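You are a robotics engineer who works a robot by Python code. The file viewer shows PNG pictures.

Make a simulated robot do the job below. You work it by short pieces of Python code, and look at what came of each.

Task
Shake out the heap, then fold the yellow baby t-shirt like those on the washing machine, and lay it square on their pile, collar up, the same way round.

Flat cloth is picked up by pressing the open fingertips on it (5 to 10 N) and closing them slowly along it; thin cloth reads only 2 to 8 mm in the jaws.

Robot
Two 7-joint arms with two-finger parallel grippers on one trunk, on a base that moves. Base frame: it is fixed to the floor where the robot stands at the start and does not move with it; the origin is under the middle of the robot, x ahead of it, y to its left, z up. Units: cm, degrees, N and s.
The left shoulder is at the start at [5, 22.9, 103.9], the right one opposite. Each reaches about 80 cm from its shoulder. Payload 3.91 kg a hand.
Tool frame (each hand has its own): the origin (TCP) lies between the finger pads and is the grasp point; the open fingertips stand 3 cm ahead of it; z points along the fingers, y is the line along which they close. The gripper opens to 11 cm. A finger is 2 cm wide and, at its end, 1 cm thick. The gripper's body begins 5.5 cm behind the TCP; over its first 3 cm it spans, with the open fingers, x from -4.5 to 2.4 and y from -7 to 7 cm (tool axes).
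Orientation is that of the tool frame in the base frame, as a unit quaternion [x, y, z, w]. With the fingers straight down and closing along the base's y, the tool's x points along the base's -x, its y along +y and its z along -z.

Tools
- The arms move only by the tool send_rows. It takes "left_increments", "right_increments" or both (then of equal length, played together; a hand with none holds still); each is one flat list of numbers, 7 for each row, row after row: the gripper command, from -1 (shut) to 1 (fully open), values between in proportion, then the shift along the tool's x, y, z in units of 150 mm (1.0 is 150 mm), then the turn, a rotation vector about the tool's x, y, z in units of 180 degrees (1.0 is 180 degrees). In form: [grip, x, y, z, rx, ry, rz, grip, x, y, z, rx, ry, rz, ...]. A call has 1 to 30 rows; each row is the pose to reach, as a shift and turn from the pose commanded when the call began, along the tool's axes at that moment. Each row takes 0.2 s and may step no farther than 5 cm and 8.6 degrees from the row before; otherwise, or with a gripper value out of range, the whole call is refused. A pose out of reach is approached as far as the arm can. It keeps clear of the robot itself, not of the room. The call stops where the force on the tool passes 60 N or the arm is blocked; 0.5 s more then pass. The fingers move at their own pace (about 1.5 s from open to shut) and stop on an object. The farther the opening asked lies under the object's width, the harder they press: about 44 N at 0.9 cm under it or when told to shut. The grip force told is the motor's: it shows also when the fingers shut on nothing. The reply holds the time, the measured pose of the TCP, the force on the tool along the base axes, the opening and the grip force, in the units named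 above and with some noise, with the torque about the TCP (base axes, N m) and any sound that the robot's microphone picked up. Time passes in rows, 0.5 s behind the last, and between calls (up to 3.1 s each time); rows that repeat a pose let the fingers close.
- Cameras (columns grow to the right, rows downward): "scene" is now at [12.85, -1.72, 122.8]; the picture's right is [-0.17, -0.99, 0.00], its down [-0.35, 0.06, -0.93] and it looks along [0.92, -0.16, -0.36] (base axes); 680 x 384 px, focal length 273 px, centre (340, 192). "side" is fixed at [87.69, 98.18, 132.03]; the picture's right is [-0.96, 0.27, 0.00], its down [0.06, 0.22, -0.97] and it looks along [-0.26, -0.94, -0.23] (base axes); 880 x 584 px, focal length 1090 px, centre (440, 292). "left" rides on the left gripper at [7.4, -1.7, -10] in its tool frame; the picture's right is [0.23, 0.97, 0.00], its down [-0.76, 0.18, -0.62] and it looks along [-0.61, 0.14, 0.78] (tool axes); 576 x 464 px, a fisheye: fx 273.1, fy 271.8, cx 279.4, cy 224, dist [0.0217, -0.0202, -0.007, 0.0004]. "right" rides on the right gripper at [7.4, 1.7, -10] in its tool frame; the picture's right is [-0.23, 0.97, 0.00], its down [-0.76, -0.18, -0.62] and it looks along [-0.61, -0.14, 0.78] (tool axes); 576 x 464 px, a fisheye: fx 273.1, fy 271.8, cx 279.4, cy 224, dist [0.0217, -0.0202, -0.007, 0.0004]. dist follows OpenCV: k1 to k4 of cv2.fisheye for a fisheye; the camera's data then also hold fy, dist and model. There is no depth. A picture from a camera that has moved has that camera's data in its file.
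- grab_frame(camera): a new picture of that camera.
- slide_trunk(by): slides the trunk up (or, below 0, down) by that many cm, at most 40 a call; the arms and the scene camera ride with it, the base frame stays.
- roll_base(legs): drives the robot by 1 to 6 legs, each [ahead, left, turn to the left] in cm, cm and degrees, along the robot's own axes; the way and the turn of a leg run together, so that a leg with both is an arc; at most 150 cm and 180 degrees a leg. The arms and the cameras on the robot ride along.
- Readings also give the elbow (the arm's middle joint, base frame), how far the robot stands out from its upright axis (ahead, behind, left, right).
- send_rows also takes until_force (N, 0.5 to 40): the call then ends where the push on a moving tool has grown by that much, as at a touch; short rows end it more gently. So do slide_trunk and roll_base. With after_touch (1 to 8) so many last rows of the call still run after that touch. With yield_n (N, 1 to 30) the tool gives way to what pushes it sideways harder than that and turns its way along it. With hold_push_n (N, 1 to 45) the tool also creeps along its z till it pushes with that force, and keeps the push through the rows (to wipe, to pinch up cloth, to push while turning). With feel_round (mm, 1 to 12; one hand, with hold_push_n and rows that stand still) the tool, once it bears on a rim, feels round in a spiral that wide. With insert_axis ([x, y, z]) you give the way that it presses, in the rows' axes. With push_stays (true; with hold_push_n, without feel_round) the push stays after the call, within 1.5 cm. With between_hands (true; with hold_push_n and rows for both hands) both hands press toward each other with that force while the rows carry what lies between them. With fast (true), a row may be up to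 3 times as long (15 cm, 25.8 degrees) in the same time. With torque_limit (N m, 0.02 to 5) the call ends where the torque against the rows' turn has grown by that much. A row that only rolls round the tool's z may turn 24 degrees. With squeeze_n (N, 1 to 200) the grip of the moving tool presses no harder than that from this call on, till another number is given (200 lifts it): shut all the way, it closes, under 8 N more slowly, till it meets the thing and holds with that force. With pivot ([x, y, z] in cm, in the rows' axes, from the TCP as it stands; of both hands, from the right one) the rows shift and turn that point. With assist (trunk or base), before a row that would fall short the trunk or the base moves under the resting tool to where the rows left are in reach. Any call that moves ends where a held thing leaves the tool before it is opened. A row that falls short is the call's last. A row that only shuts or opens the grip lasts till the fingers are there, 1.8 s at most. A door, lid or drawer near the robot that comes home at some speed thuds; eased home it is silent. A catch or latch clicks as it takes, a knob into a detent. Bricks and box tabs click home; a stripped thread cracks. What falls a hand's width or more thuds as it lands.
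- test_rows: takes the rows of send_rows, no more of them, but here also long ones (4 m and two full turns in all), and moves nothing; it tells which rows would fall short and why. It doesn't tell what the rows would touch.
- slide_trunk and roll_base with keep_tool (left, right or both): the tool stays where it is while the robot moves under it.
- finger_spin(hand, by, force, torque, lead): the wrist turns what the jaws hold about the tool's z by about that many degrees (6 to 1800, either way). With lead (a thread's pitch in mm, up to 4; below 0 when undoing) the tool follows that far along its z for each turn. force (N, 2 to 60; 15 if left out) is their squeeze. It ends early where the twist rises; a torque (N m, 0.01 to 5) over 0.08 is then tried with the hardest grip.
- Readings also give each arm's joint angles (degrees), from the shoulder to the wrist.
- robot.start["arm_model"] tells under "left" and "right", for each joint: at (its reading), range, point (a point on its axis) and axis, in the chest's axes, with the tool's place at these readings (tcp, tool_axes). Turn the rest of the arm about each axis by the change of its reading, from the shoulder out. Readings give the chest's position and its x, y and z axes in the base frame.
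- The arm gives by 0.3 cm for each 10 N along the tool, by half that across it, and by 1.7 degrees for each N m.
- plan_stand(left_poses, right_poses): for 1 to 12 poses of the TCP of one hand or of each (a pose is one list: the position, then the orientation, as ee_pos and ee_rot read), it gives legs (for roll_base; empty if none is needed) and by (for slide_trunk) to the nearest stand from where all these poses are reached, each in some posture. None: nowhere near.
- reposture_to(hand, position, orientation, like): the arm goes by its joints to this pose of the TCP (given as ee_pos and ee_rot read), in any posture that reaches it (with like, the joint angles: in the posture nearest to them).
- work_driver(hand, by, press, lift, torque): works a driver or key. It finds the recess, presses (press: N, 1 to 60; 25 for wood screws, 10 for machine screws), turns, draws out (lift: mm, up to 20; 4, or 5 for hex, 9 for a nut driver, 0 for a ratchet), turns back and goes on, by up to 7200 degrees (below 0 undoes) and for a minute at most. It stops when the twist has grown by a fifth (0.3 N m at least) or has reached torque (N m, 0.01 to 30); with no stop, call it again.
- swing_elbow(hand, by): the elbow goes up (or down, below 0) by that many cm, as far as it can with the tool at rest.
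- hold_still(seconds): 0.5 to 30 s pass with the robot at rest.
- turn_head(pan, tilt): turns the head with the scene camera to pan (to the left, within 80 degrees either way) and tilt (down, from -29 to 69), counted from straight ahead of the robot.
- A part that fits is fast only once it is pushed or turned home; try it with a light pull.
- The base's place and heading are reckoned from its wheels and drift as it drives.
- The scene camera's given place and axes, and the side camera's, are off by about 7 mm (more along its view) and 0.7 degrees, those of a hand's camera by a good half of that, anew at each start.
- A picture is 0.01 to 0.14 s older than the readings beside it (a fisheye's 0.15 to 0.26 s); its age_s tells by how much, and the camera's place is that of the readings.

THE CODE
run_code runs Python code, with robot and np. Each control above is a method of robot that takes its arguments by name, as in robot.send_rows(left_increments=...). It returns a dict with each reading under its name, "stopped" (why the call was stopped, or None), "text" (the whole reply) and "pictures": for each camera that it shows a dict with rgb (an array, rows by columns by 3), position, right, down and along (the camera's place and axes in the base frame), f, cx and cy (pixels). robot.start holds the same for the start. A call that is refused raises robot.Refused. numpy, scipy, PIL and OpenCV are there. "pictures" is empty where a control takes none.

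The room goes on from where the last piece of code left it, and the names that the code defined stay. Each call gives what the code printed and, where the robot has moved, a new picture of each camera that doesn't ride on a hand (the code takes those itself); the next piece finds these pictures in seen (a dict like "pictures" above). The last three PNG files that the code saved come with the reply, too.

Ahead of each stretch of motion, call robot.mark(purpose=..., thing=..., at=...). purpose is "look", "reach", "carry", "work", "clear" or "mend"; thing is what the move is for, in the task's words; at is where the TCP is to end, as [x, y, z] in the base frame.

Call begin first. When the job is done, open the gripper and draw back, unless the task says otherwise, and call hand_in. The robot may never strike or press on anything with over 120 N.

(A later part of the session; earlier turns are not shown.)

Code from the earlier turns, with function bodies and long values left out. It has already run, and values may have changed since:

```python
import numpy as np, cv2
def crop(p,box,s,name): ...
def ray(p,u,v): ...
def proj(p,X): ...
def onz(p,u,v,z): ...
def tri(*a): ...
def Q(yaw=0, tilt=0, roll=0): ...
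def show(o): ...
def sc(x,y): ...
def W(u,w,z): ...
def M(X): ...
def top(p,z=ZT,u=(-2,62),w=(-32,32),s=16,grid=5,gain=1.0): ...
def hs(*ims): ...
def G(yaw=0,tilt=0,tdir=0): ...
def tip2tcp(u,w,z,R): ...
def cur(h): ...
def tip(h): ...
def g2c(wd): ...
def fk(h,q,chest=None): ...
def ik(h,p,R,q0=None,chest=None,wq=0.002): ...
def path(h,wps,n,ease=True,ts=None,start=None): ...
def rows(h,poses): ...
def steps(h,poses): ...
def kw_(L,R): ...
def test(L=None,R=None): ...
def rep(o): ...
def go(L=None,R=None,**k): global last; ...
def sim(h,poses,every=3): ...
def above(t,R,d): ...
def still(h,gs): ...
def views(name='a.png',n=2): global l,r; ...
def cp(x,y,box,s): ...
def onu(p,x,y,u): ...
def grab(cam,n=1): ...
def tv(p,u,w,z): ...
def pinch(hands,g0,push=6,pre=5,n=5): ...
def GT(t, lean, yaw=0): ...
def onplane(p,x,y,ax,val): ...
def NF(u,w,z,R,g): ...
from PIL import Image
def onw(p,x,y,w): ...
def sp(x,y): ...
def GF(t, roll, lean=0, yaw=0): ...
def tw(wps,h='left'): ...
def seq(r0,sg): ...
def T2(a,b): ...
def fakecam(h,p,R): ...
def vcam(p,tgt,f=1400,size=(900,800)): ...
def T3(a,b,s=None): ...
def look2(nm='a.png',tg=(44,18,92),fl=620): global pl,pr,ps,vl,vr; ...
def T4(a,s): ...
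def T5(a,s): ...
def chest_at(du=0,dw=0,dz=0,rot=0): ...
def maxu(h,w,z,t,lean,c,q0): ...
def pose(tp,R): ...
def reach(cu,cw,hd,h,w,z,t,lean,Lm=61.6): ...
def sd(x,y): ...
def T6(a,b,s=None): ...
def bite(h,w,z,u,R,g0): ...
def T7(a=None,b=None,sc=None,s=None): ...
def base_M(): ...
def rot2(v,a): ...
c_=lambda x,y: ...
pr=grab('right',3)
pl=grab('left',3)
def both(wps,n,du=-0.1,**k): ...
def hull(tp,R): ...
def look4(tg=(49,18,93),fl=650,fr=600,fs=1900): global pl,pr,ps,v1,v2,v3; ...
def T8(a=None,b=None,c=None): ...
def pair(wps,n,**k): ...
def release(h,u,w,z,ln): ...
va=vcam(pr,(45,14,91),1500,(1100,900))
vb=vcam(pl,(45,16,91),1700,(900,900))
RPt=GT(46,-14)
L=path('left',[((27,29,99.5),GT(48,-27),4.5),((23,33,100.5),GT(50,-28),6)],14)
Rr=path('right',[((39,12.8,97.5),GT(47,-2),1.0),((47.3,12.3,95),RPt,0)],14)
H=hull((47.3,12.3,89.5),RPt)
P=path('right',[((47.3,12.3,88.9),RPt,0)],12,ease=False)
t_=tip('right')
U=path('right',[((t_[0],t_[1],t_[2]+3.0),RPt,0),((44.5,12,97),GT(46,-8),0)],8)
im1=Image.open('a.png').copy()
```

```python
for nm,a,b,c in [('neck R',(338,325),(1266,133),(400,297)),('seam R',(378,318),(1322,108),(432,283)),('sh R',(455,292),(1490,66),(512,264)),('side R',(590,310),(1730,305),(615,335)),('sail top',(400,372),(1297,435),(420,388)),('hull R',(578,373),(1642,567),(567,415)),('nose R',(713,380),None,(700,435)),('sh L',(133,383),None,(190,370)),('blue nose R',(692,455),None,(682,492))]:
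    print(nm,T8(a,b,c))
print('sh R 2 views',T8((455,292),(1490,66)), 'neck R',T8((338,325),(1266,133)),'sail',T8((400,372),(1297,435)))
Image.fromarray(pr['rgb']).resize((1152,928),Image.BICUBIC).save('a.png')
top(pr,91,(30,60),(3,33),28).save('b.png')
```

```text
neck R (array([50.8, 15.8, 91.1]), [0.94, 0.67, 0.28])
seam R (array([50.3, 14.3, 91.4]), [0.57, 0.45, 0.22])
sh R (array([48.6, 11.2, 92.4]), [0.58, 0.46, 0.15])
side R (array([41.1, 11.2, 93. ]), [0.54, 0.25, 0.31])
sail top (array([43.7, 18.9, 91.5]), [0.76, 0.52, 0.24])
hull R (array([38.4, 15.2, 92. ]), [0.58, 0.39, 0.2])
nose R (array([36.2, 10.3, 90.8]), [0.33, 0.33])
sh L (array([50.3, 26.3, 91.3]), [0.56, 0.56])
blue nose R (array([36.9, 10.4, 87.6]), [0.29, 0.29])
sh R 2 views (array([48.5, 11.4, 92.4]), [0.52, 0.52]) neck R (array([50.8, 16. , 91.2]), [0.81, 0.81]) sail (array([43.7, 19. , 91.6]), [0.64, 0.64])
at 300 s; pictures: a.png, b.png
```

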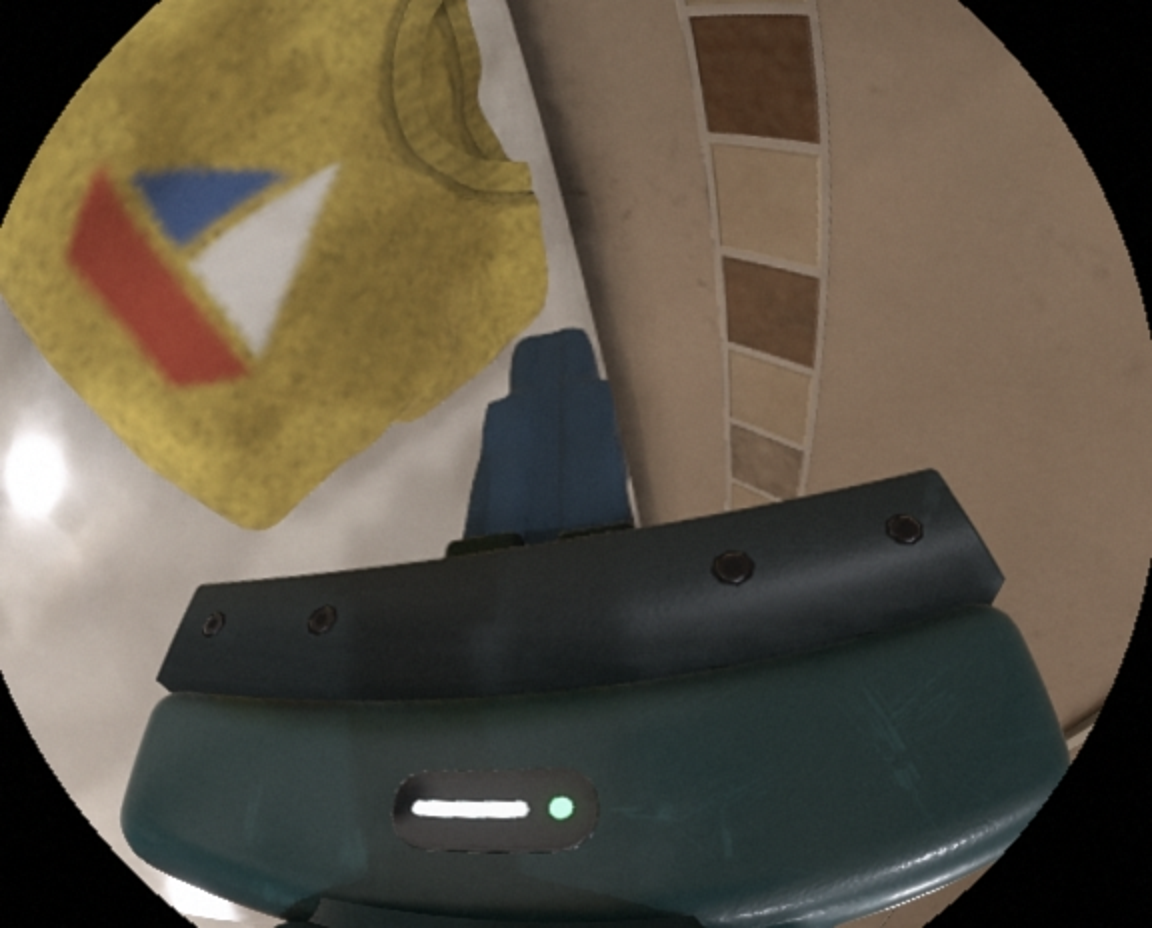

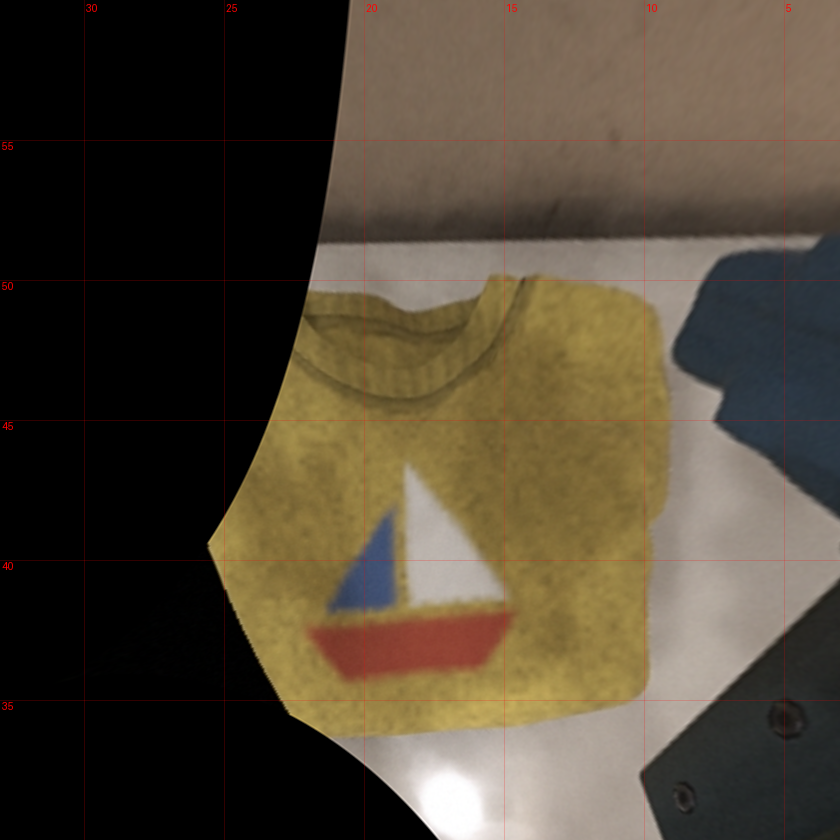

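```python
R2_=GT(42,-8)
A=path('right',[((43.2,11.7,94.3),R2_,0)],4)
P=A+path('right',[((43.0,11.7,89.2),R2_,0)],10,ease=False,start=A[-1])
test(None,P)
robot.mark(purpose='work',thing='yellow baby t-shirt',at=list(map(float,P[-1][0])))
o=go(None,P,until_force=7)
t_=tip('right')
U=path('right',[((t_[0],t_[1],t_[2]+3.5),R2_,0),((37,8,97.5),GT(46,4),3),((30,2,99),GT(48,14),7)],14)
robot.mark(purpose='clear',thing='yellow baby t-shirt',at=list(map(float,U[-1][0])))
o=go(None,U)
look4((44,17,90),1100,1000)
```

```text
steps None (np.float64(0.9), np.float64(1.1))
every row is in reach
t 303.3 stopped: stopped in row 14 (right hand): the force on the tool changed by as much as was asked; the commanded pose now lies on the row's line, as far along as the tool got
left tip [ 22.89  32.93 100.62] F [-0.8, 0.4, -0.2] w 6.06 0.0 elbow [ 18.27  70.48 105.6 ] q [61.7, 12.9, -76.6, 113.1, 12.4, -90.8, 2.9]
right tip [43.08 11.71 90.4 ] F [-0.3, -1.2, 3.5] w 0.0 30.0 elbow [ -0.94  14.09 113.02] q [77.0, 20.0, -90.8, 45.0, -113.7, 37.4, -70.9]
chest [-21.8   55.6  119.74] [77.0, 30.0, 34.0, 37.0] ["right joints allow a turn about the tool's z of: [270.0, -100.0]", 'stops so far: 1', "stopped in row 14 (right hand): the force on the tool changed by as much as was asked; the commanded pose now lies on the row's line, as far along as the tool got"]
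t 306.5 stopped: None
left tip [ 22.94  32.91 100.6 ] F [-0.1, 0.4, 0.0] w 6.06 0.0 elbow [ 18.26  70.46 105.69] q [61.8, 12.9, -76.6, 113.1, 12.4, -90.8, 2.9]
right tip [30.    2.08 98.83] F [-0.7, -0.7, 0.6] w 6.88 0.0 elbow [-15.13   3.49 114.01] q [71.7, 52.8, -71.1, 66.0, -73.3, 47.0, -116.7]
chest [-21.73  55.57 119.76] [71.0, 30.0, 34.0, 53.0] ["right joints allow a turn about the tool's z of: [320.0, -50.0]", 'stops so far: 1']
at 307 s; pictures: scene, side, a.png, b.png
```

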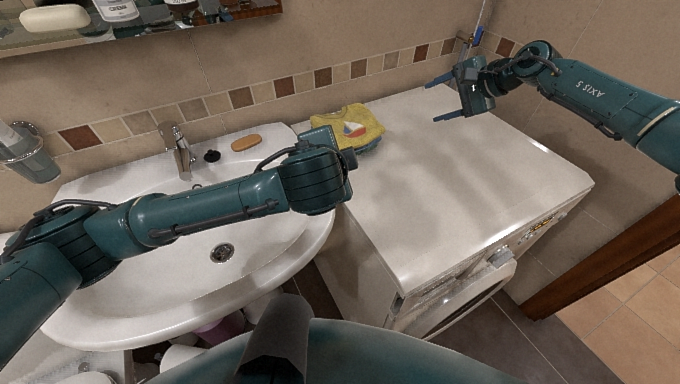

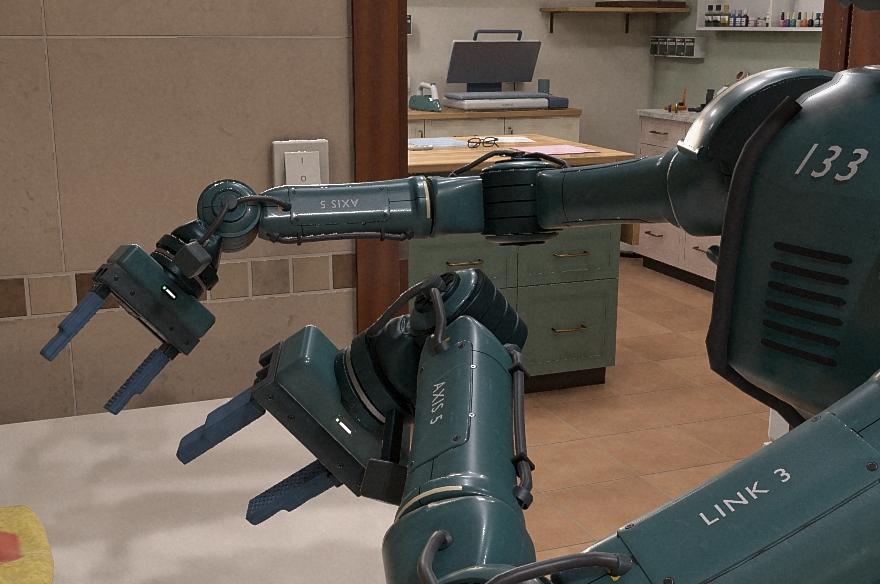

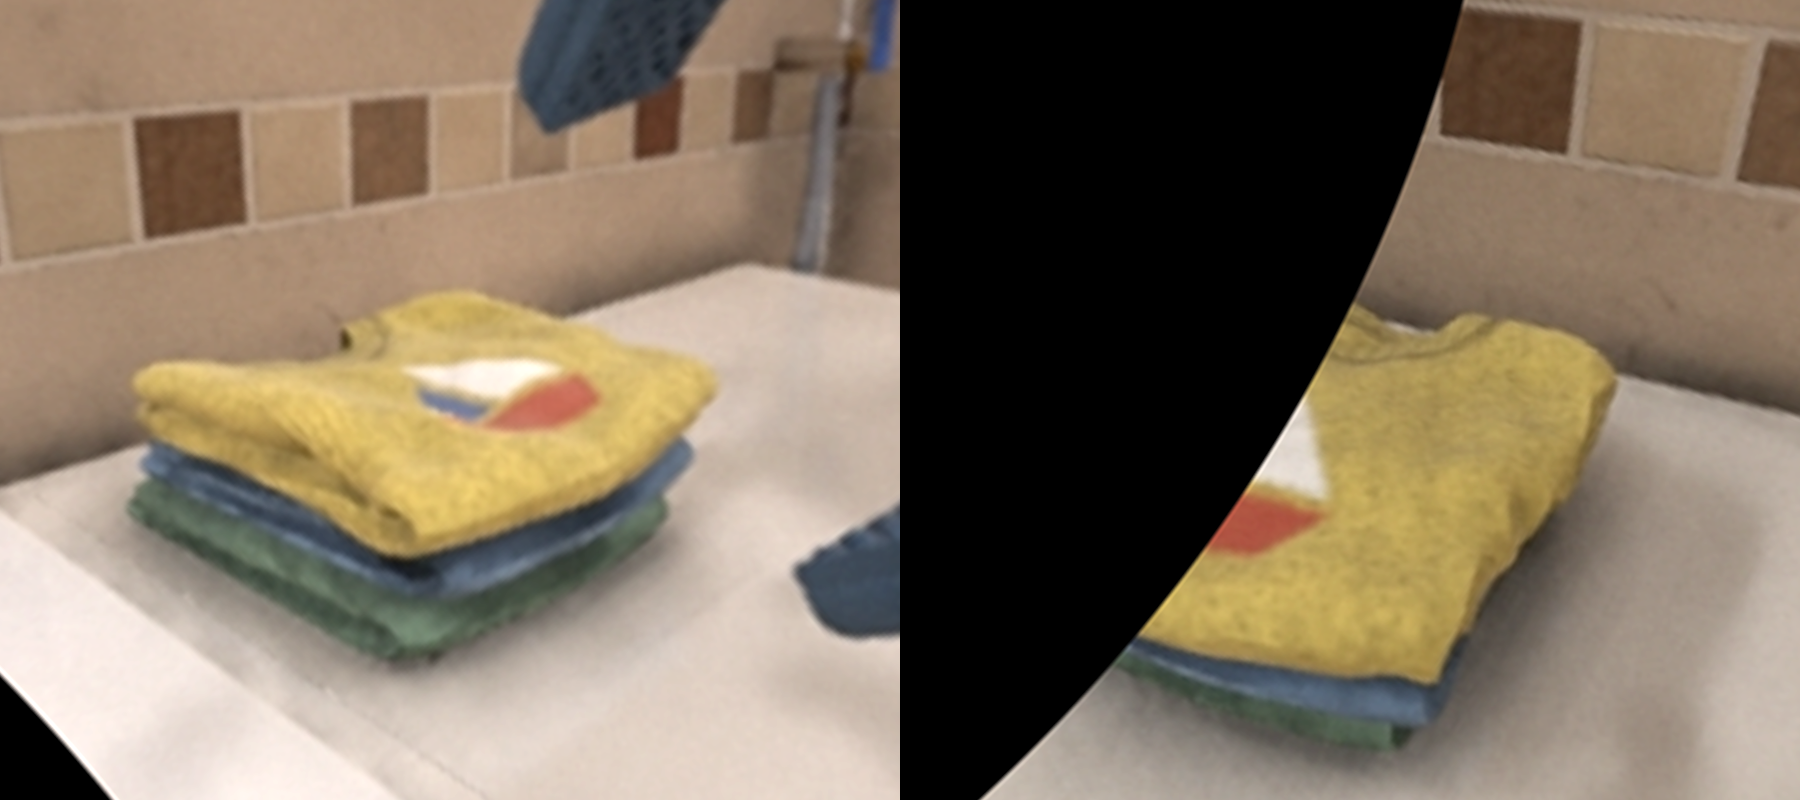

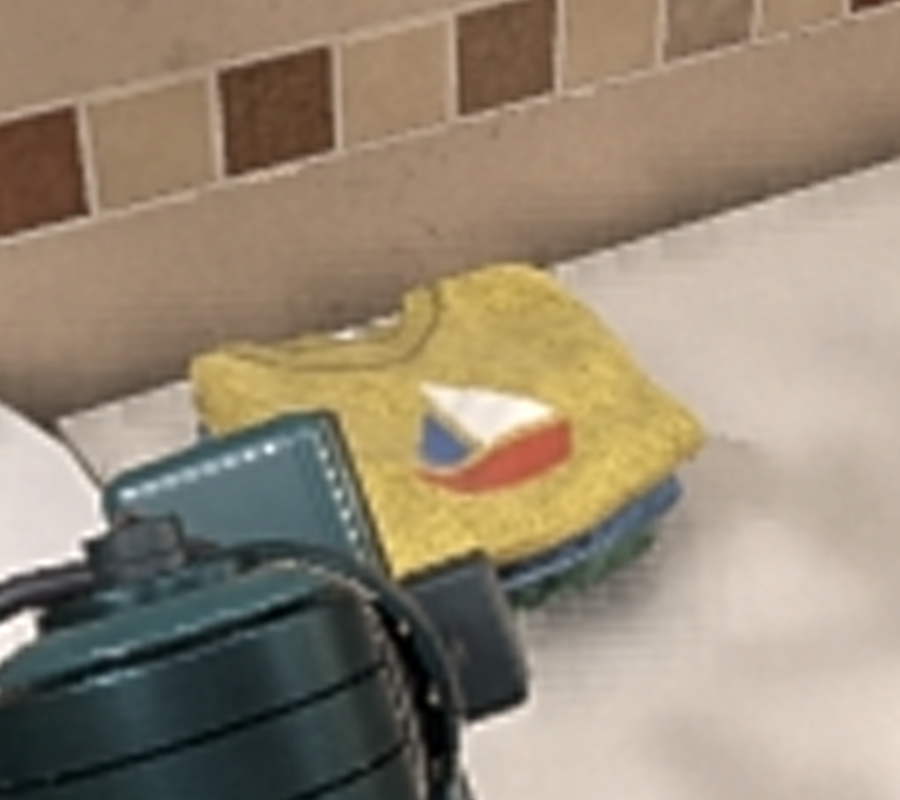

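```python
L=path('left',[((17,44,105),GT(45,-35),11)],10)
Rr=path('right',[((19,-1,104),GT(42,12),11)],10)
test(L,Rr); sim('left',L,10); sim('right',Rr,10)
r_=robot.test_rows(**kw_(L,Rr))['text']
if 'every row' in r_:
    robot.mark(purpose='clear',thing='yellow baby t-shirt',at=list(map(float,Rr[-1][0])))
    o=go(L,Rr)
    look4((44,18,89),1500,1400,2300)
```

```text
steps (np.float64(1.7), np.float64(1.1)) (np.float64(1.6), np.float64(0.8))
every row is in reach
left 9 err 0.00 [ 59.  31. -68. 143.  23. -96.   5.] elbow [ 18.44  80.51 106.23] wrist [  4.26  56.62 117.74]
right 9 err 0.00 [  75.   72.  -70.   84.  -73.   57. -110.] elbow [-24.53   1.39 117.45] wrist [  4.6   -5.58 119.99]
t 309.5 stopped: None
left tip [ 17.03  43.95 104.97] F [-0.6, 0.2, -0.2] w 10.82 0.2 elbow [ 18.2   80.45 105.7 ] q [57.8, 31.0, -67.3, 143.3, 22.4, -95.9, 4.5]
right tip [ 19.02  -0.98 104.01] F [-0.6, -0.9, 0.5] w 10.88 0.0 elbow [-24.49   1.36 117.39] q [74.7, 71.6, -69.5, 83.5, -73.3, 57.3, -109.7]
chest [-21.74  55.57 119.76] [63.0, 30.0, 44.0, 57.0] ["left joints allow a turn about the tool's z of: [280.0, -150.0]", "right joints allow a turn about the tool's z of: [280.0, -60.0]", 'stops so far: 1']
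at 310 s; pictures: scene, side, a.png, b.png
```

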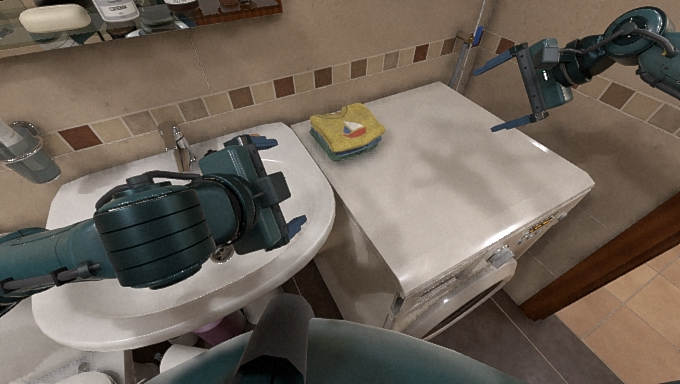

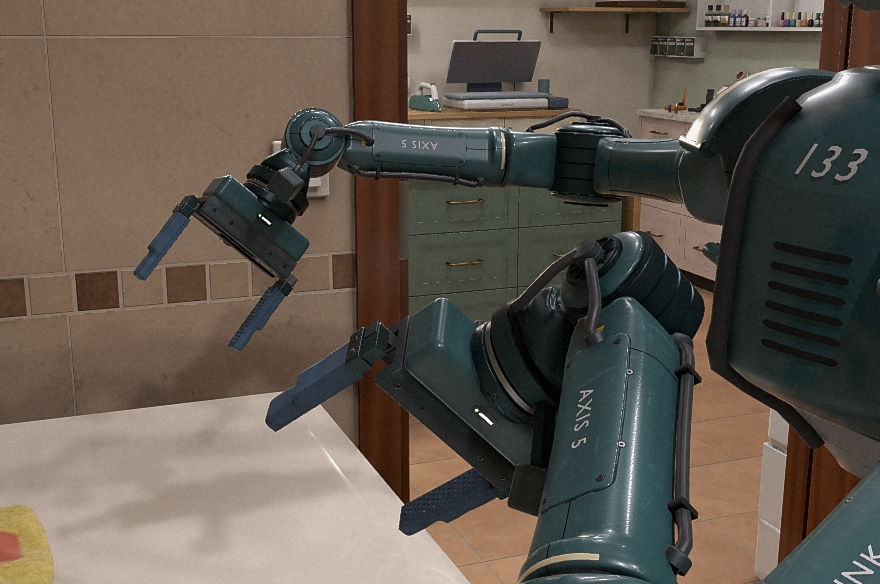

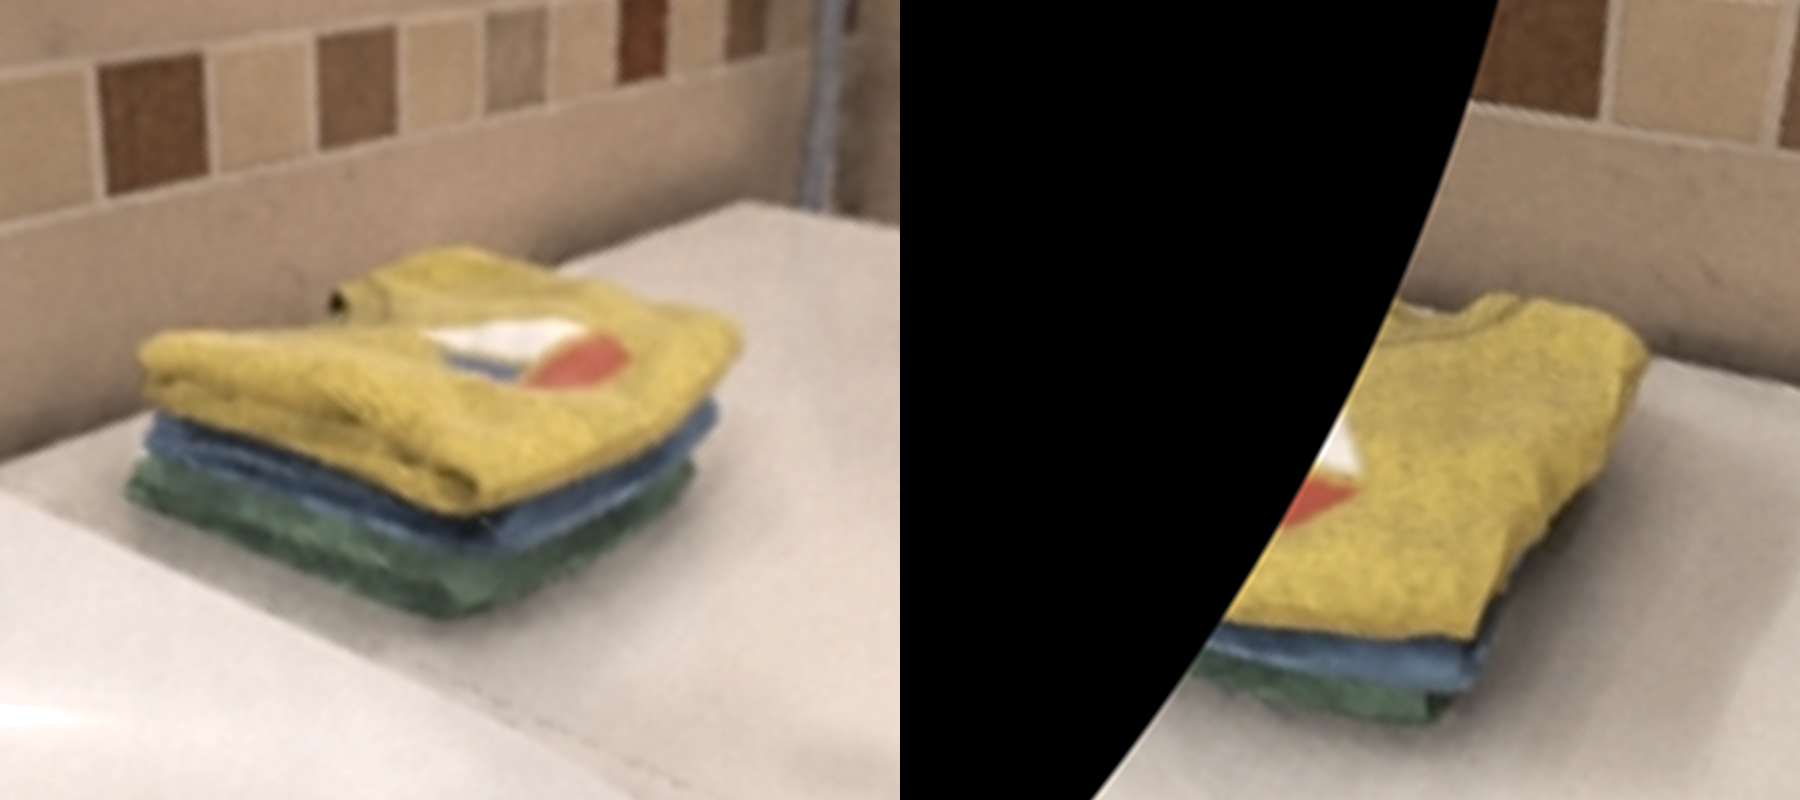

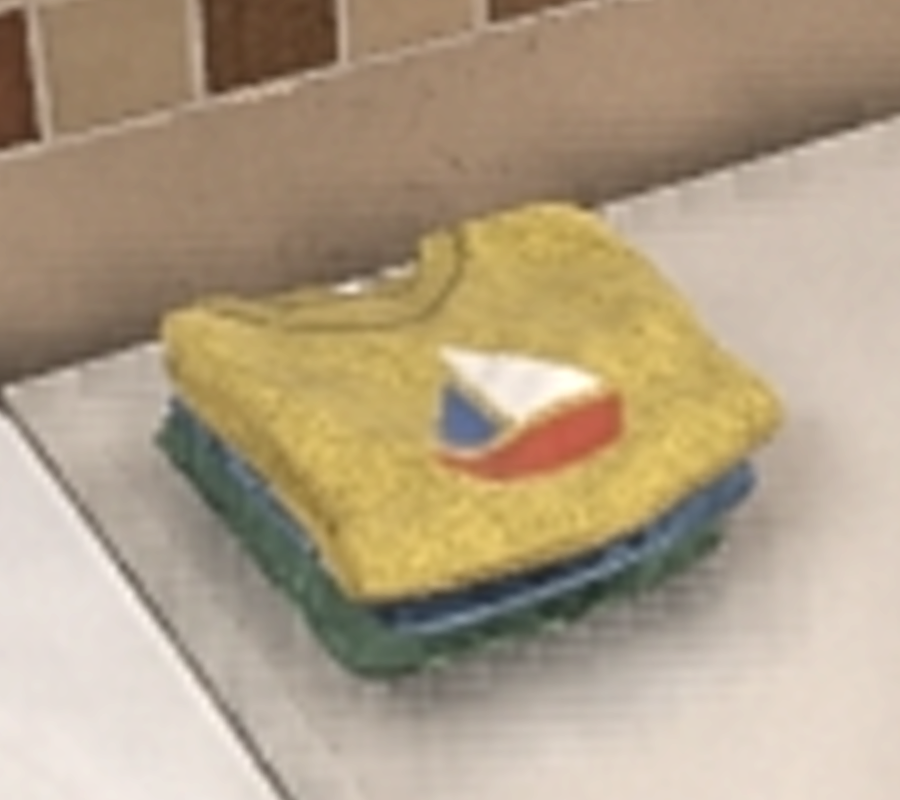

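Request:
hand_in()

```text
Handed in.
```

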